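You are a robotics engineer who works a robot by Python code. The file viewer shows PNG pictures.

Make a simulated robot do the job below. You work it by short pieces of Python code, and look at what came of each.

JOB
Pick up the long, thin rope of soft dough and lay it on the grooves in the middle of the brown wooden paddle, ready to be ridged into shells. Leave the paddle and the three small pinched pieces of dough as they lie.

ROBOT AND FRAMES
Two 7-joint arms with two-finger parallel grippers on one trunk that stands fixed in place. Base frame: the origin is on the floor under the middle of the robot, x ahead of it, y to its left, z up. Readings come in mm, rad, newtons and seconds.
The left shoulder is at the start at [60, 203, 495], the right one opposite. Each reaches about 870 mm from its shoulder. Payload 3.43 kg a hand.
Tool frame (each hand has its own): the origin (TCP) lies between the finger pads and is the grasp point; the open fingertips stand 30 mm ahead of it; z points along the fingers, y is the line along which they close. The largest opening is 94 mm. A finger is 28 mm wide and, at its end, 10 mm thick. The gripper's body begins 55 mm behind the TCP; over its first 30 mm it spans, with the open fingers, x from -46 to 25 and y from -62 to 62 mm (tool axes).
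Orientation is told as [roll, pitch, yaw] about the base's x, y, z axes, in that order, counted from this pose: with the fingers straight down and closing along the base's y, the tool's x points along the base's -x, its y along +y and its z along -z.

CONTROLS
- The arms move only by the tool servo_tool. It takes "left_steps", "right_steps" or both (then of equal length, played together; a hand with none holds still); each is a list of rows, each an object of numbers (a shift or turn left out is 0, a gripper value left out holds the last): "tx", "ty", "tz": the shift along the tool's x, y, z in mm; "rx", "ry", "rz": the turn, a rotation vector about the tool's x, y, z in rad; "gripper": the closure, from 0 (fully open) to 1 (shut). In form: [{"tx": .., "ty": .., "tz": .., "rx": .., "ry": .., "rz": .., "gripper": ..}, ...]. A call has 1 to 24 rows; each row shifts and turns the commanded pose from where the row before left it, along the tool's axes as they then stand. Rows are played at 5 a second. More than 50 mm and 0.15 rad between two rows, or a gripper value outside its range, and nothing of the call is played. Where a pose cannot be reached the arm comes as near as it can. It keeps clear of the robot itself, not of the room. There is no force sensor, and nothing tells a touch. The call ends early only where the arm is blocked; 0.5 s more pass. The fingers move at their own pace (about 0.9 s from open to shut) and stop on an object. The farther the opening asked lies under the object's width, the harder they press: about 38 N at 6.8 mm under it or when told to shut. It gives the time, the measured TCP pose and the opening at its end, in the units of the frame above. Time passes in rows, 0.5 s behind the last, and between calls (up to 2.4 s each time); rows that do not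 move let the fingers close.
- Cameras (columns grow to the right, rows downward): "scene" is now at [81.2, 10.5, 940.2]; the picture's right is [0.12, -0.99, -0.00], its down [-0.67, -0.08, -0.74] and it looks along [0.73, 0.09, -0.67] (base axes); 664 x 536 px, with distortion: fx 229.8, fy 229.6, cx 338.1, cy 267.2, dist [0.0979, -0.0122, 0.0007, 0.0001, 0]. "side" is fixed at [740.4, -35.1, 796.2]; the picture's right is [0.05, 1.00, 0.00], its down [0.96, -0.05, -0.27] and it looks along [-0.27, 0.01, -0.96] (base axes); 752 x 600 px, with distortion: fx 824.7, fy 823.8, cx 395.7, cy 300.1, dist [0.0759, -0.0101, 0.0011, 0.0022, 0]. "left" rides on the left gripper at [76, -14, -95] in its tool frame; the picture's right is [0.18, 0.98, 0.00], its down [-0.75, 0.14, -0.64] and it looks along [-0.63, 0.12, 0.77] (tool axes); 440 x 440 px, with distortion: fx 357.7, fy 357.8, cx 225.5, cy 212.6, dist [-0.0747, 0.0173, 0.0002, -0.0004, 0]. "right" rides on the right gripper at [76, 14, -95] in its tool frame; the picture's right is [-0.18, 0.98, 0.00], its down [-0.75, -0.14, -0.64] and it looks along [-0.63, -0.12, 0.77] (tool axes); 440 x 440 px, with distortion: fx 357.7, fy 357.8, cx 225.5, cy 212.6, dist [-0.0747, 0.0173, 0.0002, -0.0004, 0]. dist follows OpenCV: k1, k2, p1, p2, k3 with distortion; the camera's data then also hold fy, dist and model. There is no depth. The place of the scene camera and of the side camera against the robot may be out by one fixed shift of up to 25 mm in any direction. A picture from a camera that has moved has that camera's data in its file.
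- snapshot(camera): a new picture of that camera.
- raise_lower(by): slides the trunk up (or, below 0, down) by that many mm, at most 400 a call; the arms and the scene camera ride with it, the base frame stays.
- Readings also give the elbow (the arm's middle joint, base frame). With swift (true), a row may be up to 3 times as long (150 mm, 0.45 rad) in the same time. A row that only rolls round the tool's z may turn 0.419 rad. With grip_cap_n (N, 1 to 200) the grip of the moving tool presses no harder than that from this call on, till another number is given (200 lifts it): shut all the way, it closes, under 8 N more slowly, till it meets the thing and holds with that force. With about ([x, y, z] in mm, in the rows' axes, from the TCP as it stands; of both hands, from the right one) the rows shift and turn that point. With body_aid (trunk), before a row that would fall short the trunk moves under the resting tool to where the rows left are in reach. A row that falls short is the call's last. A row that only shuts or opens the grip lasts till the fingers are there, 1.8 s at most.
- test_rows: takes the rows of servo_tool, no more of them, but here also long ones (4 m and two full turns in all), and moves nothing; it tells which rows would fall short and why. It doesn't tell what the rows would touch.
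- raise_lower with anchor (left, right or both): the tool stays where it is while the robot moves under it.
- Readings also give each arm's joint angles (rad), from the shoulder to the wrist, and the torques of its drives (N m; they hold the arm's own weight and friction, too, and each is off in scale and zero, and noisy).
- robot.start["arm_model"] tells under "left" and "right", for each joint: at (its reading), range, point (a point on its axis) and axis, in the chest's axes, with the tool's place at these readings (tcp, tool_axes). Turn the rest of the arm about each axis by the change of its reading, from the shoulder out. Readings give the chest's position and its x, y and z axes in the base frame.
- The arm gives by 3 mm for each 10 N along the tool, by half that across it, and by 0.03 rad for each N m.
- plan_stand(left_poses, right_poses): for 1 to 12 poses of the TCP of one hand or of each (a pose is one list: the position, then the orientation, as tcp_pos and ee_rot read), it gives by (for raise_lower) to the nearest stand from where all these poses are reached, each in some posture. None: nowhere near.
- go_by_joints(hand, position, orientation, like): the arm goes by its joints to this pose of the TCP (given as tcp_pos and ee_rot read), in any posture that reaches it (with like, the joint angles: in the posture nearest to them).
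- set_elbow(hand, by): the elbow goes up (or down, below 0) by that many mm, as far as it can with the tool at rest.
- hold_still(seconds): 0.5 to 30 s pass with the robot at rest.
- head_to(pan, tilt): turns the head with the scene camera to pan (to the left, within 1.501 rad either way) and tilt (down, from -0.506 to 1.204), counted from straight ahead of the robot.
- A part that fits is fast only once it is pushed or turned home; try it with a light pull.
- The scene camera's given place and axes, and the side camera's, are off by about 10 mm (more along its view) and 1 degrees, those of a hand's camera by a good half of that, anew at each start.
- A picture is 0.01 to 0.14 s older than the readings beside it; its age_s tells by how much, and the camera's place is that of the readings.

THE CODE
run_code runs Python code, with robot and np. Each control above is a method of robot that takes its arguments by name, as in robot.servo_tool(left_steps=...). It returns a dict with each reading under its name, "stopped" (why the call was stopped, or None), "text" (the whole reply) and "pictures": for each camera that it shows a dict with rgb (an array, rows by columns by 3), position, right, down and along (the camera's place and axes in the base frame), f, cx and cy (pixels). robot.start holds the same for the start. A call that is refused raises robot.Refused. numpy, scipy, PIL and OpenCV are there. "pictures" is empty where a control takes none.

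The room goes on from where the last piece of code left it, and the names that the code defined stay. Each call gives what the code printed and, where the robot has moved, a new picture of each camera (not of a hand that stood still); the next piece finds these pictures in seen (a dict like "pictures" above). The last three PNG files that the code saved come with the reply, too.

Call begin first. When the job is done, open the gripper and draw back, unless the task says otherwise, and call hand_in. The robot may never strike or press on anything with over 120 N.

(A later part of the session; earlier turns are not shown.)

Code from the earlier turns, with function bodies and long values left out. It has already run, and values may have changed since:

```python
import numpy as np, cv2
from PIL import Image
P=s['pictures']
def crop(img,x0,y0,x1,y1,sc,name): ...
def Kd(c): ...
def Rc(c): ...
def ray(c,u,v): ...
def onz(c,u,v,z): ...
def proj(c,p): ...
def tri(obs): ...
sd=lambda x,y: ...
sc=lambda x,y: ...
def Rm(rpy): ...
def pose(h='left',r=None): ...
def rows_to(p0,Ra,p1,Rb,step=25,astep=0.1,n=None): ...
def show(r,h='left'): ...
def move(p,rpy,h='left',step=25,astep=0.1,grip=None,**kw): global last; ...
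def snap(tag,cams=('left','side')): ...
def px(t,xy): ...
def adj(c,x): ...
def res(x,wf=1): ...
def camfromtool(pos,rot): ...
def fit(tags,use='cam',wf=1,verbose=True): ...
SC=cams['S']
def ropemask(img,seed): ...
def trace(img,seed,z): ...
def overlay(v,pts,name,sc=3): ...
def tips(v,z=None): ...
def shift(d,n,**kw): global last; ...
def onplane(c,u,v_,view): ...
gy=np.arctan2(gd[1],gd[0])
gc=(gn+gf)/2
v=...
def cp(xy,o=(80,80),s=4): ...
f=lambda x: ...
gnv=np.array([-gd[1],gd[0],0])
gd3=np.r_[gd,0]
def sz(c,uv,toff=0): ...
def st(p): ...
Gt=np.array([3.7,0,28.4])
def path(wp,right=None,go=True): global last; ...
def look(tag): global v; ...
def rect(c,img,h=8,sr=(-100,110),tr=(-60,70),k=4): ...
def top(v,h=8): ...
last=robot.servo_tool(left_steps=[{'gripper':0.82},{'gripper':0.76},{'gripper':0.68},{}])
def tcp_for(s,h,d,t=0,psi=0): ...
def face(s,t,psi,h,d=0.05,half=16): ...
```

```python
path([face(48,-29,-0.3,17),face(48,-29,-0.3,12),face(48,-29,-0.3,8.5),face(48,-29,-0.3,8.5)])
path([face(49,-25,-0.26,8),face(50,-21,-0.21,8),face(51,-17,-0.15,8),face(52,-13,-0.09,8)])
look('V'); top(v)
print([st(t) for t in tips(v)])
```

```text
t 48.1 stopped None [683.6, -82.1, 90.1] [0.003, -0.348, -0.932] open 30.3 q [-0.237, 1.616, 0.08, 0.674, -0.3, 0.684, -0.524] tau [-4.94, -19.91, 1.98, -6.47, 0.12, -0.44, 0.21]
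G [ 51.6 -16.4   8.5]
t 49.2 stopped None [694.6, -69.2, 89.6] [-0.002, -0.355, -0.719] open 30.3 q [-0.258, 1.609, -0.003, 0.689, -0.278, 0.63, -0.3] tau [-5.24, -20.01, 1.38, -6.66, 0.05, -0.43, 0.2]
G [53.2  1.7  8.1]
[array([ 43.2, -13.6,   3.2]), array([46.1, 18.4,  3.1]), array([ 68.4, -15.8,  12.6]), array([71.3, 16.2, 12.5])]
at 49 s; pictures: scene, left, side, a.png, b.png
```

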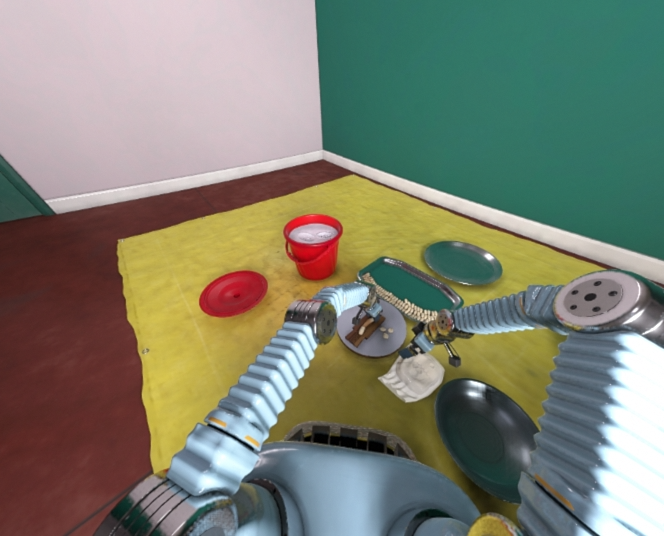

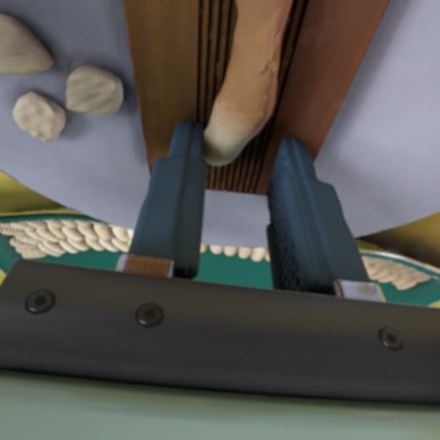

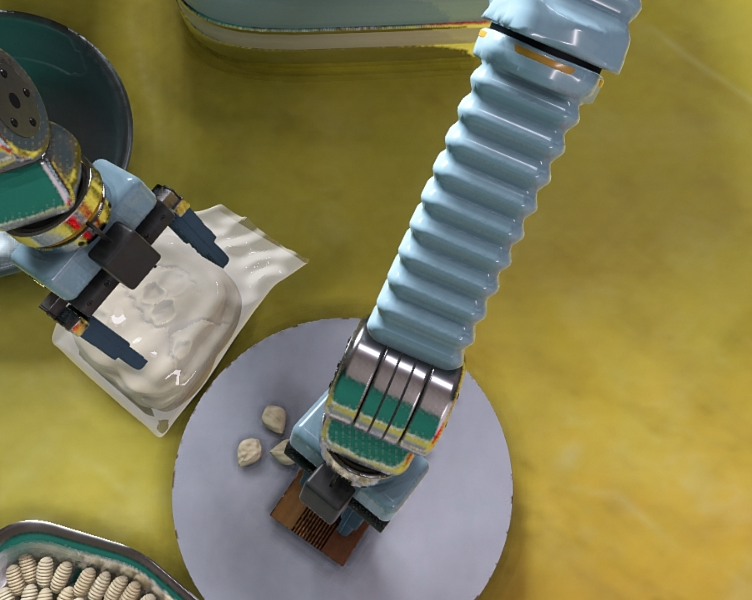

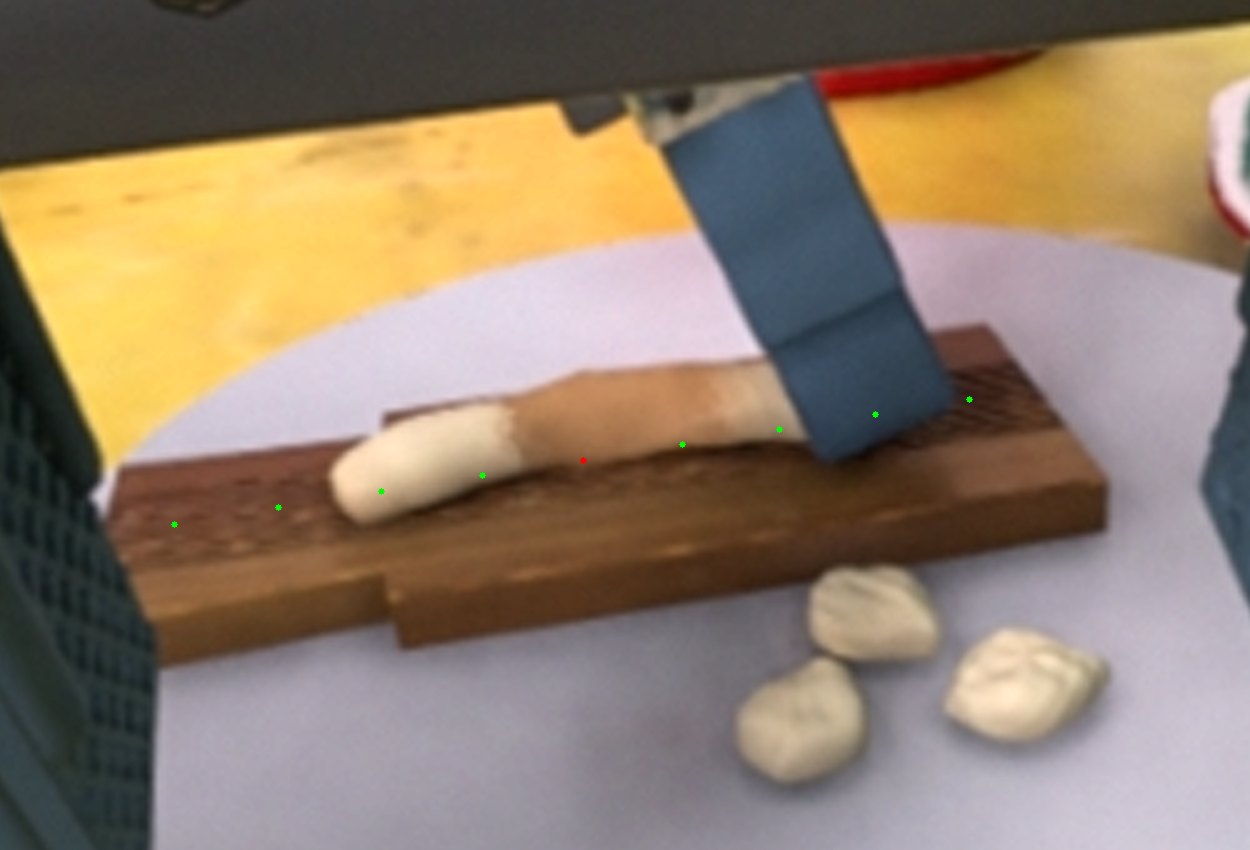

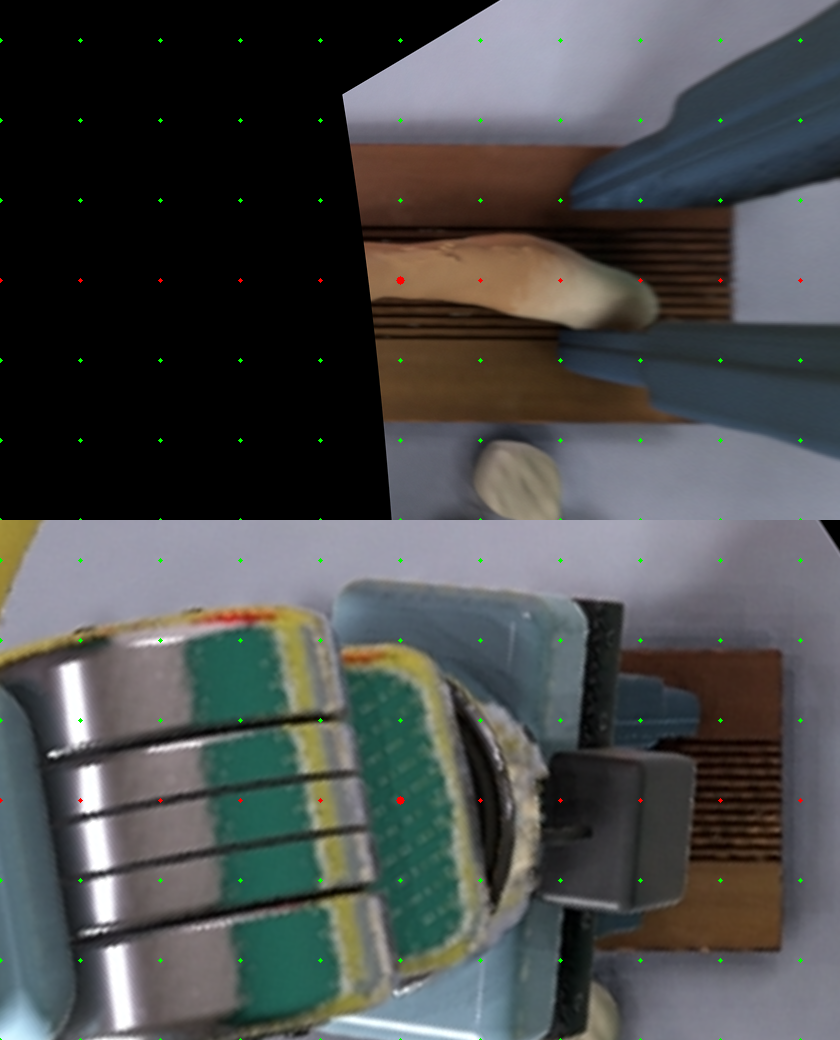

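```python
path([face(53,-11.5,-0.03,8),face(53,-10.5,0,8),face(53,-10.5,0,8)])
path([face(53,-15,0,8.5),face(53,-17,0,12),face(53,-17,0,25),face(45,-17,0,45),face(0,-16,0,55,0.02),face(-65,-16,0,60,0)])
look('W'); top(v)
```

```text
t 49.9 stopped None [697.9, -66.7, 89.6] [0.0, -0.352, -0.634] open 30.4 q [-0.278, 1.611, -0.047, 0.691, -0.269, 0.623, -0.195] tau [-5.29, -19.84, 1.51, -7.23, 0.06, -0.38, 0.17]
G [54.4  6.2  8.1]
t 52.2 stopped None [598.1, -1.7, 142.9] [0.001, -0.301, -0.632] open 30.3 q [-0.346, 1.162, -0.154, 1.52, -0.302, 0.291, -0.094] tau [-4.21, -16.9, 1.91, -5.57, 0.03, -0.24, 0.15]
G [-66.   -0.2  61.1]
at 52 s; pictures: scene, left, side, a.png, b.png
```

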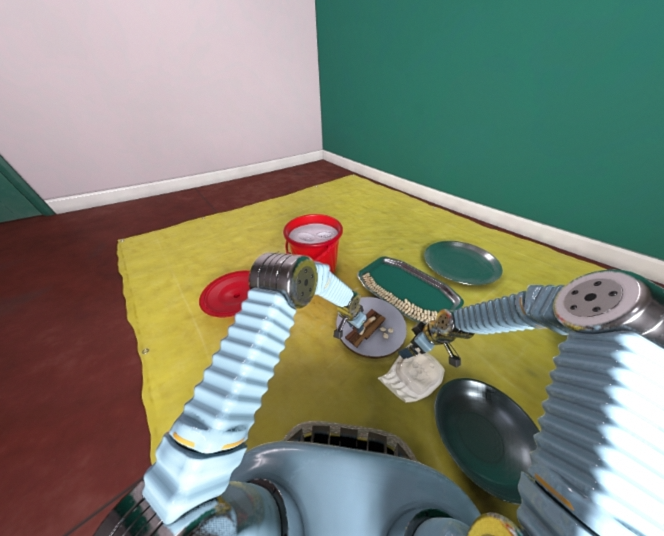

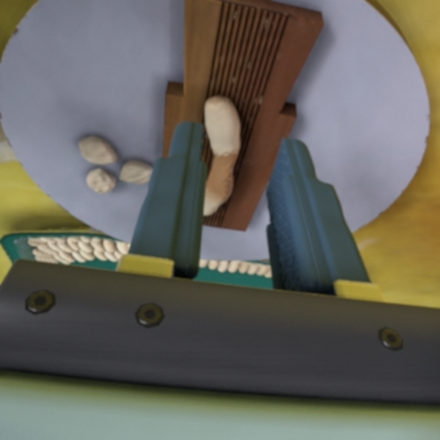

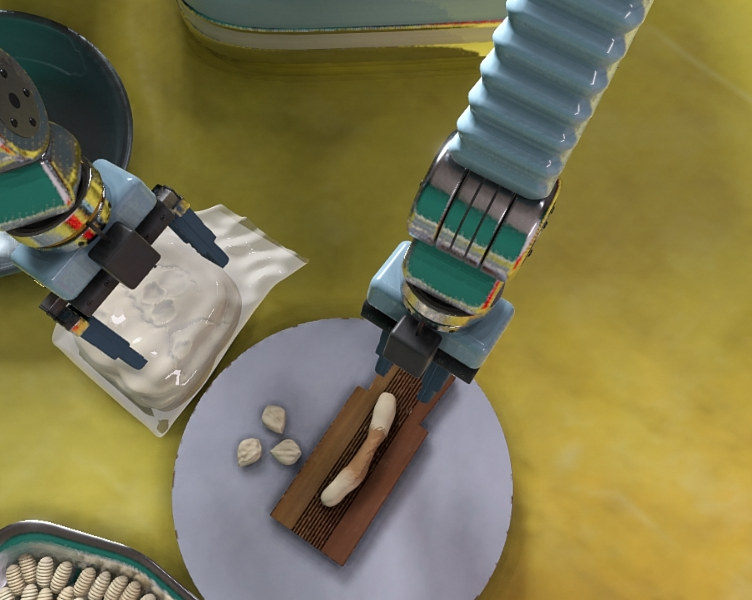

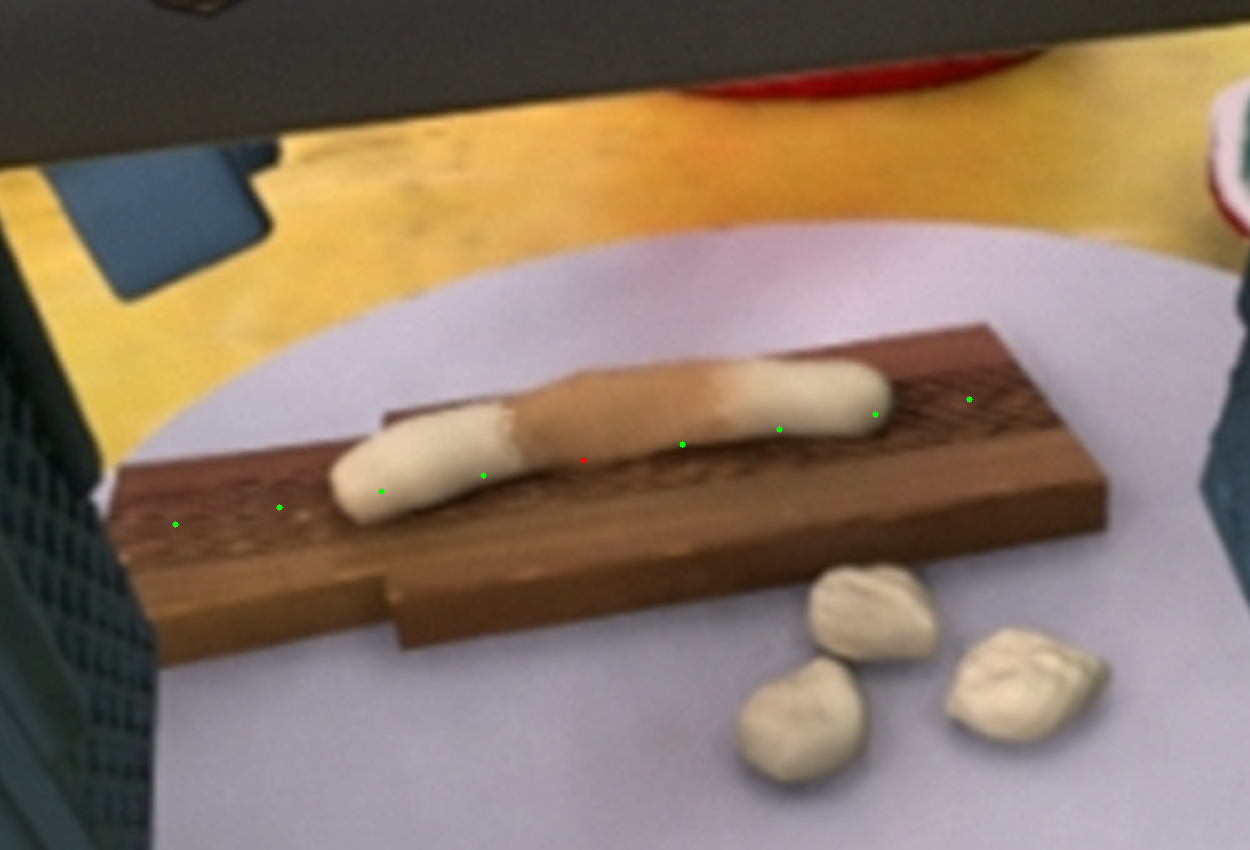

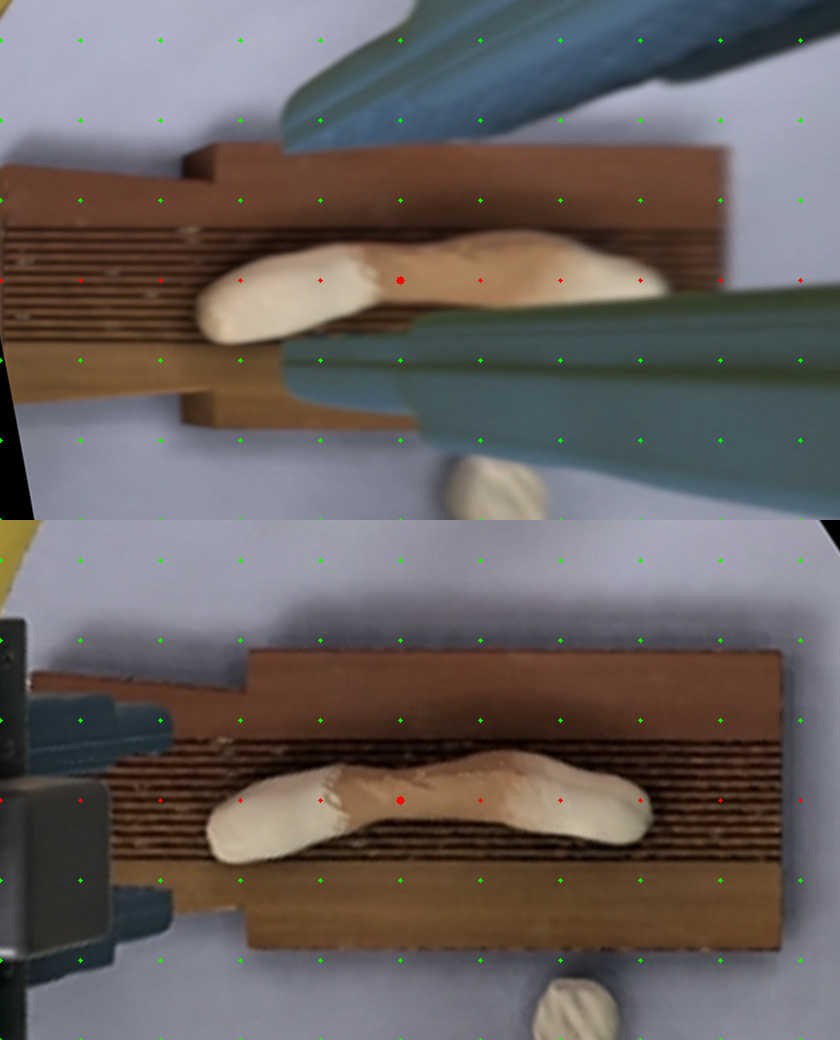

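```python
path([face(-38,-21,0,40,0),face(-38,-21,0,24,0),face(-38,-21,0,14,0),face(-38,-21,0,8.5,0),face(-38,-21,0,8.5,0)])
path([face(-38,-17,0,8,0),face(-38,-13,0,8,0),face(-38,-9.5,0,8,0),face(-38,-8,0,8,0)])
look('X'); top(v)
print([st(t) for t in tips(v)])
```

```text
t 53.6 stopped None [619.7, -20.9, 89.1] [0.001, -0.296, -0.632] open 30.3 q [-0.318, 1.342, -0.138, 1.309, -0.297, 0.325, -0.101] tau [-4.77, -18.53, 1.19, -5.2, -0.03, -0.46, 0.16]
G [-37.4  -2.9   7.3]
t 54.8 stopped None [624.4, -12.5, 89.6] [-0.001, -0.299, -0.632] open 30.4 q [-0.295, 1.34, -0.127, 1.297, -0.302, 0.333, -0.12] tau [-4.71, -18.13, 1.75, -5.85, -0.02, -0.39, 0.16]
G [-38.4   6.6   7.8]
[array([-47.3,  -9.5,   3.4]), array([-47.3,  22.7,   3.3]), array([-21.5,  -9.5,  11.3]), array([-21.5,  22.7,  11.3])]
at 55 s; pictures: scene, left, side, a.png, b.png
```

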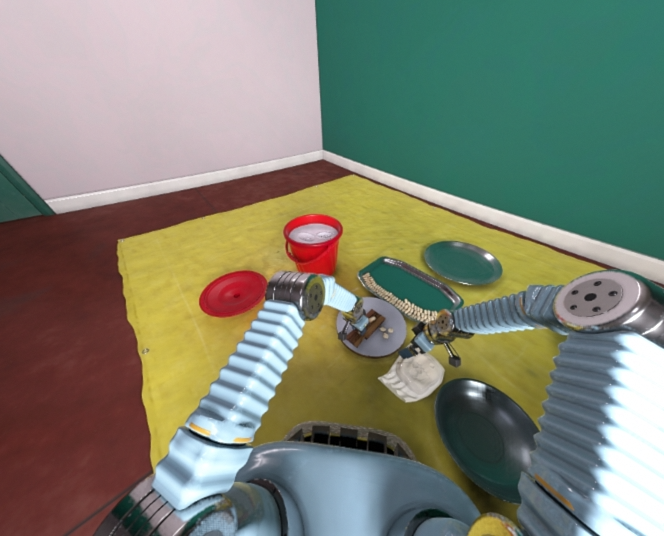

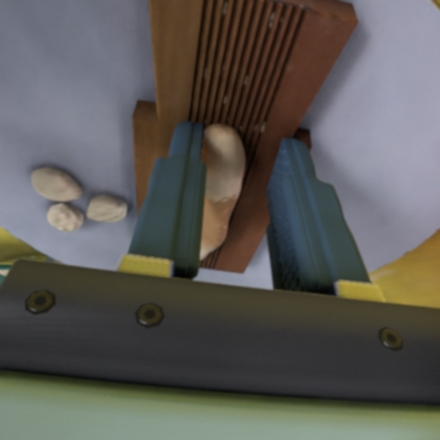

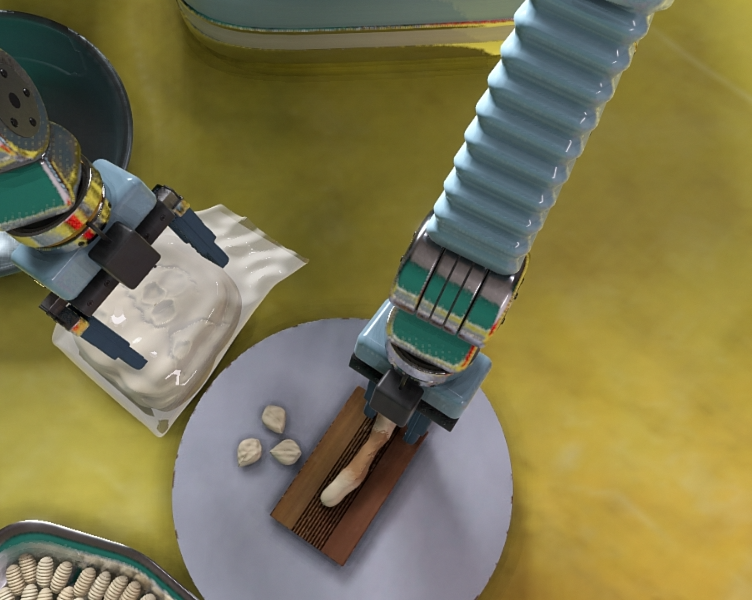

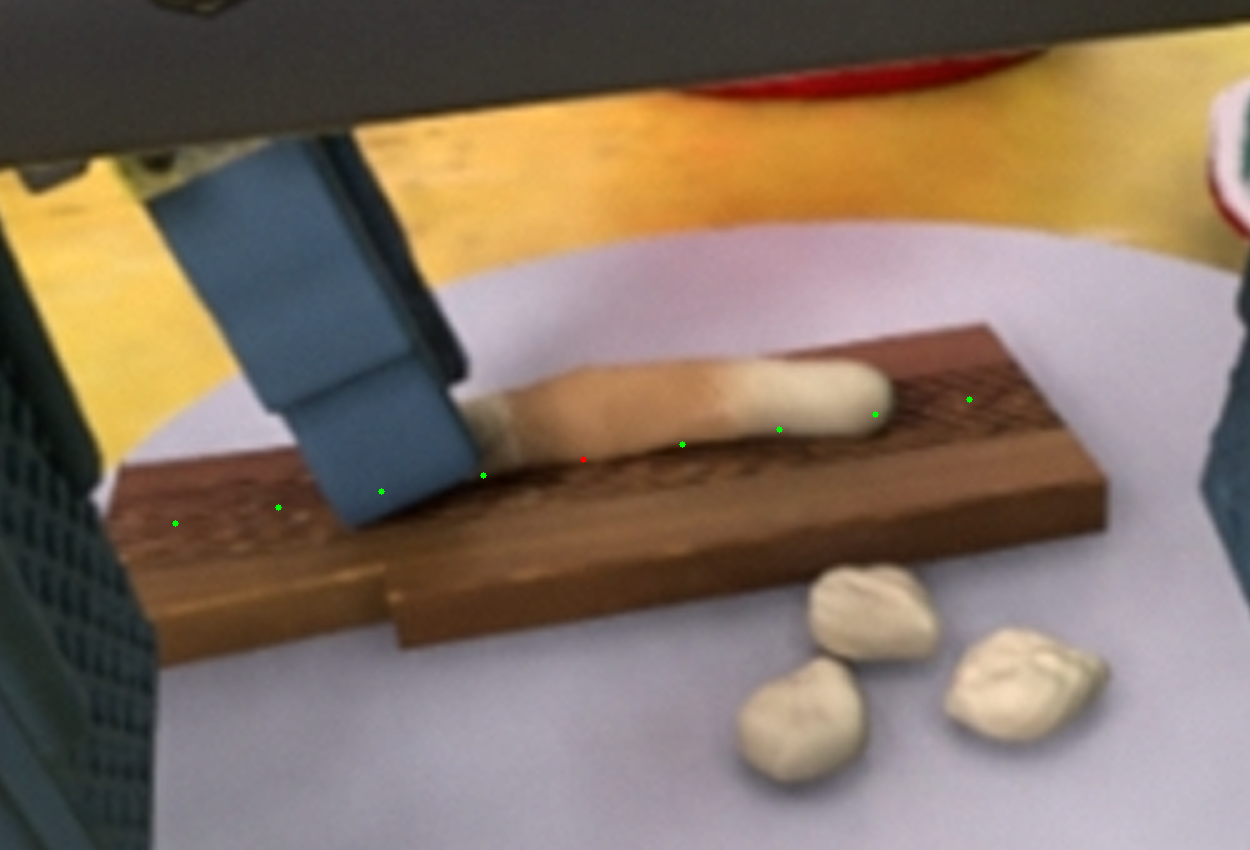

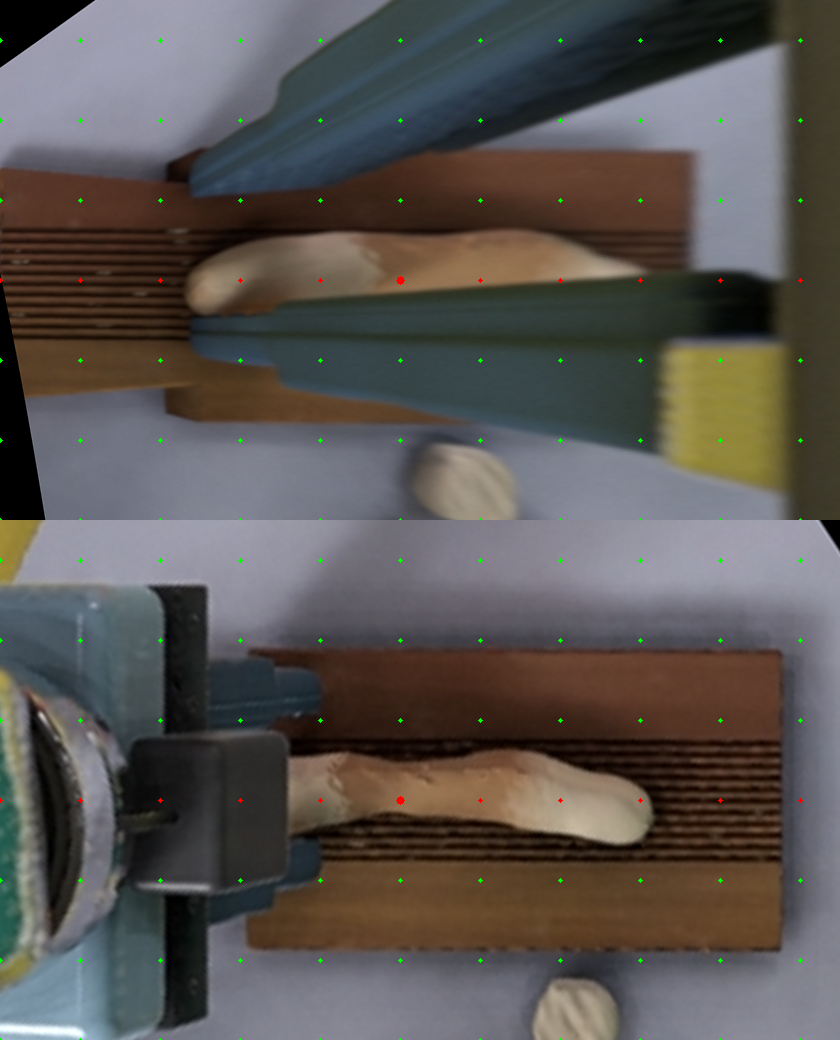

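```python
path([face(-38,-13,0,8.5,0),face(-38,-15,0,13,0),face(-38,-15,0,28,0),face(-42,-15,0,55,0),face(-60,-10,0,85,0)])
move([490,150,230],[0,0,0],grip=0.0,step=35,astep=0.12,grip_cap_n=200)
move([455,-215,250],[0,0,0],h='right',step=35,astep=0.12)
last=robot.hold_still(seconds=4)
v=snap('Z',('side','scene'))
a=rect(SC,P['side']['rgb'],8,tr=(-95,90)); b=rect(SC,v['side']['rgb'],8,tr=(-95,90))
Image.fromarray(np.hstack([a,b])).save('a.png')
d=np.abs(v['side']['rgb'].astype(int)-P['side']['rgb']).sum(2)
Image.fromarray(np.clip(d*2,0,255).astype(np.uint8)).save('b.png')
```

```text
t 56.4 stopped None [606.6, 0.1, 167.8] [0.001, -0.299, -0.632] open 30.3 q [-0.344, 1.115, -0.138, 1.506, -0.298, 0.353, -0.106] tau [-4.18, -16.51, 1.83, -5.9, 0.09, -0.21, 0.12]
G [-60.2   6.3  86. ]
t 58.2 stopped None [489.0, 150.5, 229.9] [0.0, 0.002, -0.001] open 93.2 q [-0.419, 0.764, -0.403, 1.944, -0.141, 0.522, 0.241] tau [-3.45, -12.6, 0.63, -5.19, -0.05, 0.2, 0.17]
t 60.4 stopped None [456.1, -215.7, 249.7] [-0.001, -0.001, 0.003] open 93.9 q [-0.415, 0.625, -0.529, 2.086, -0.117, 0.49, 0.077] tau [-5.81, -11.54, 0.09, -3.91, 0.11, 0.12, -0.06]
at 64 s; pictures: scene, right, left, side, a.png, b.png
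```

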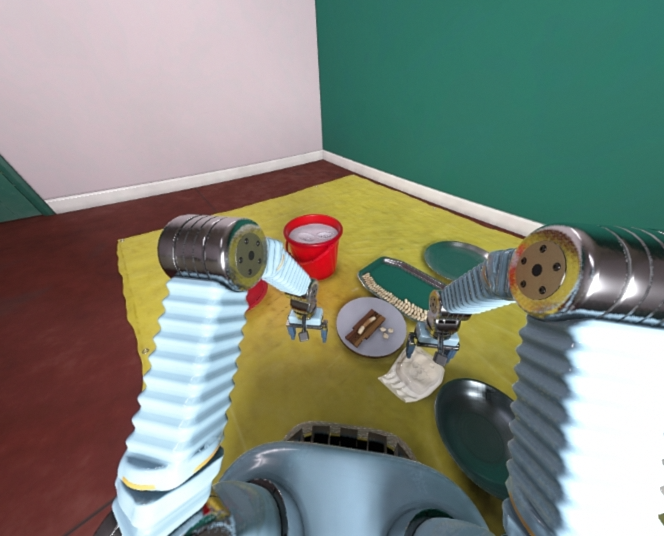

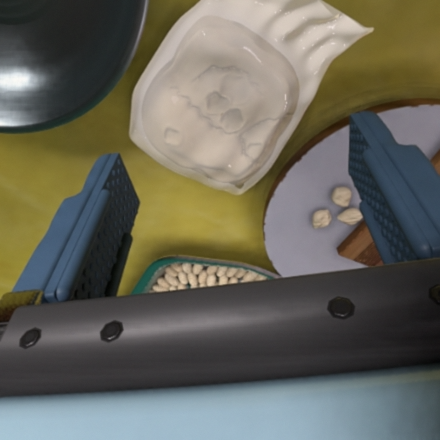

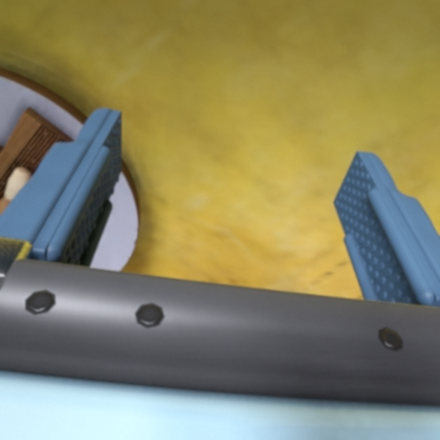

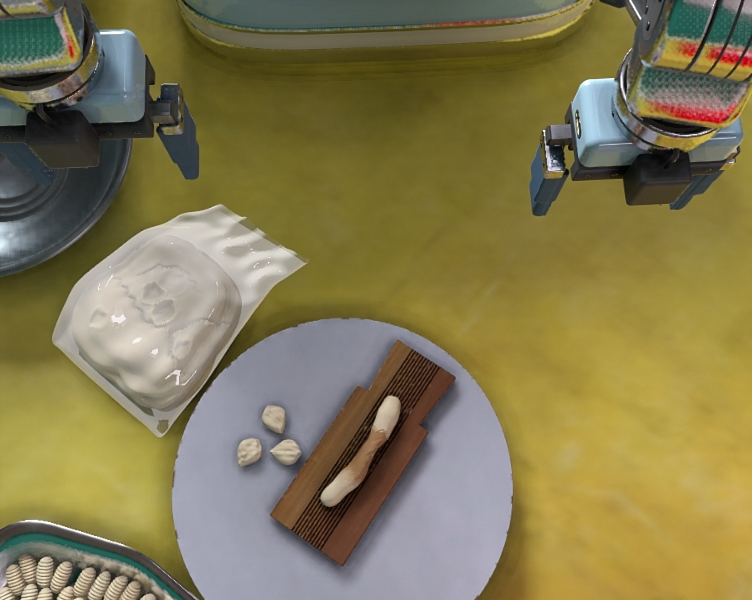

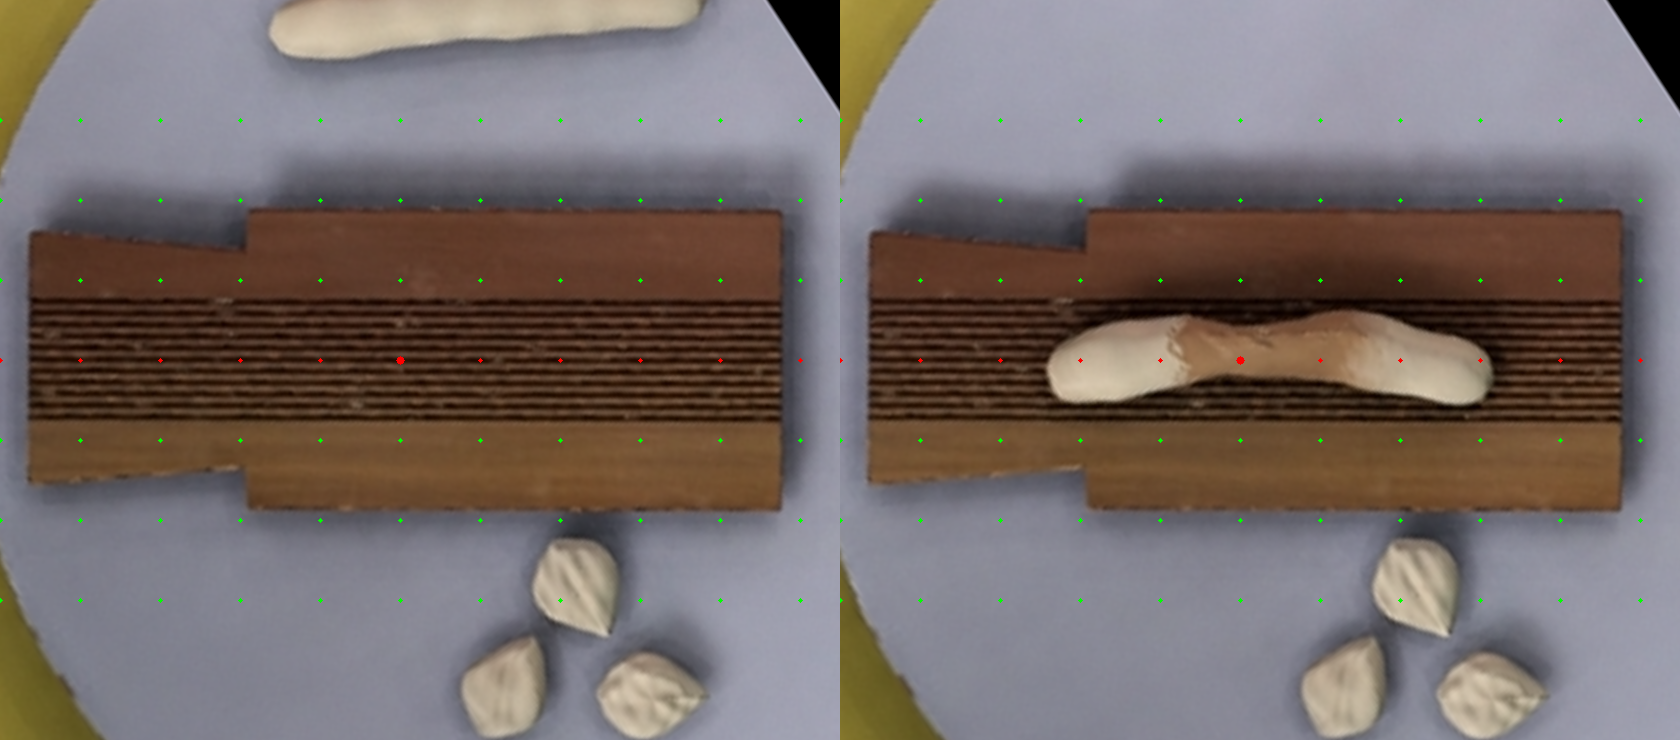

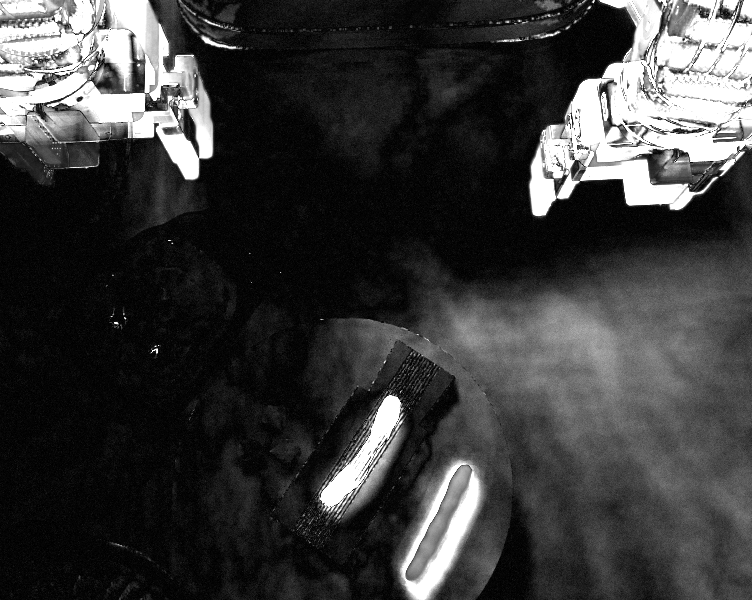

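Request:
hand_in()

```text
Handed in.
```

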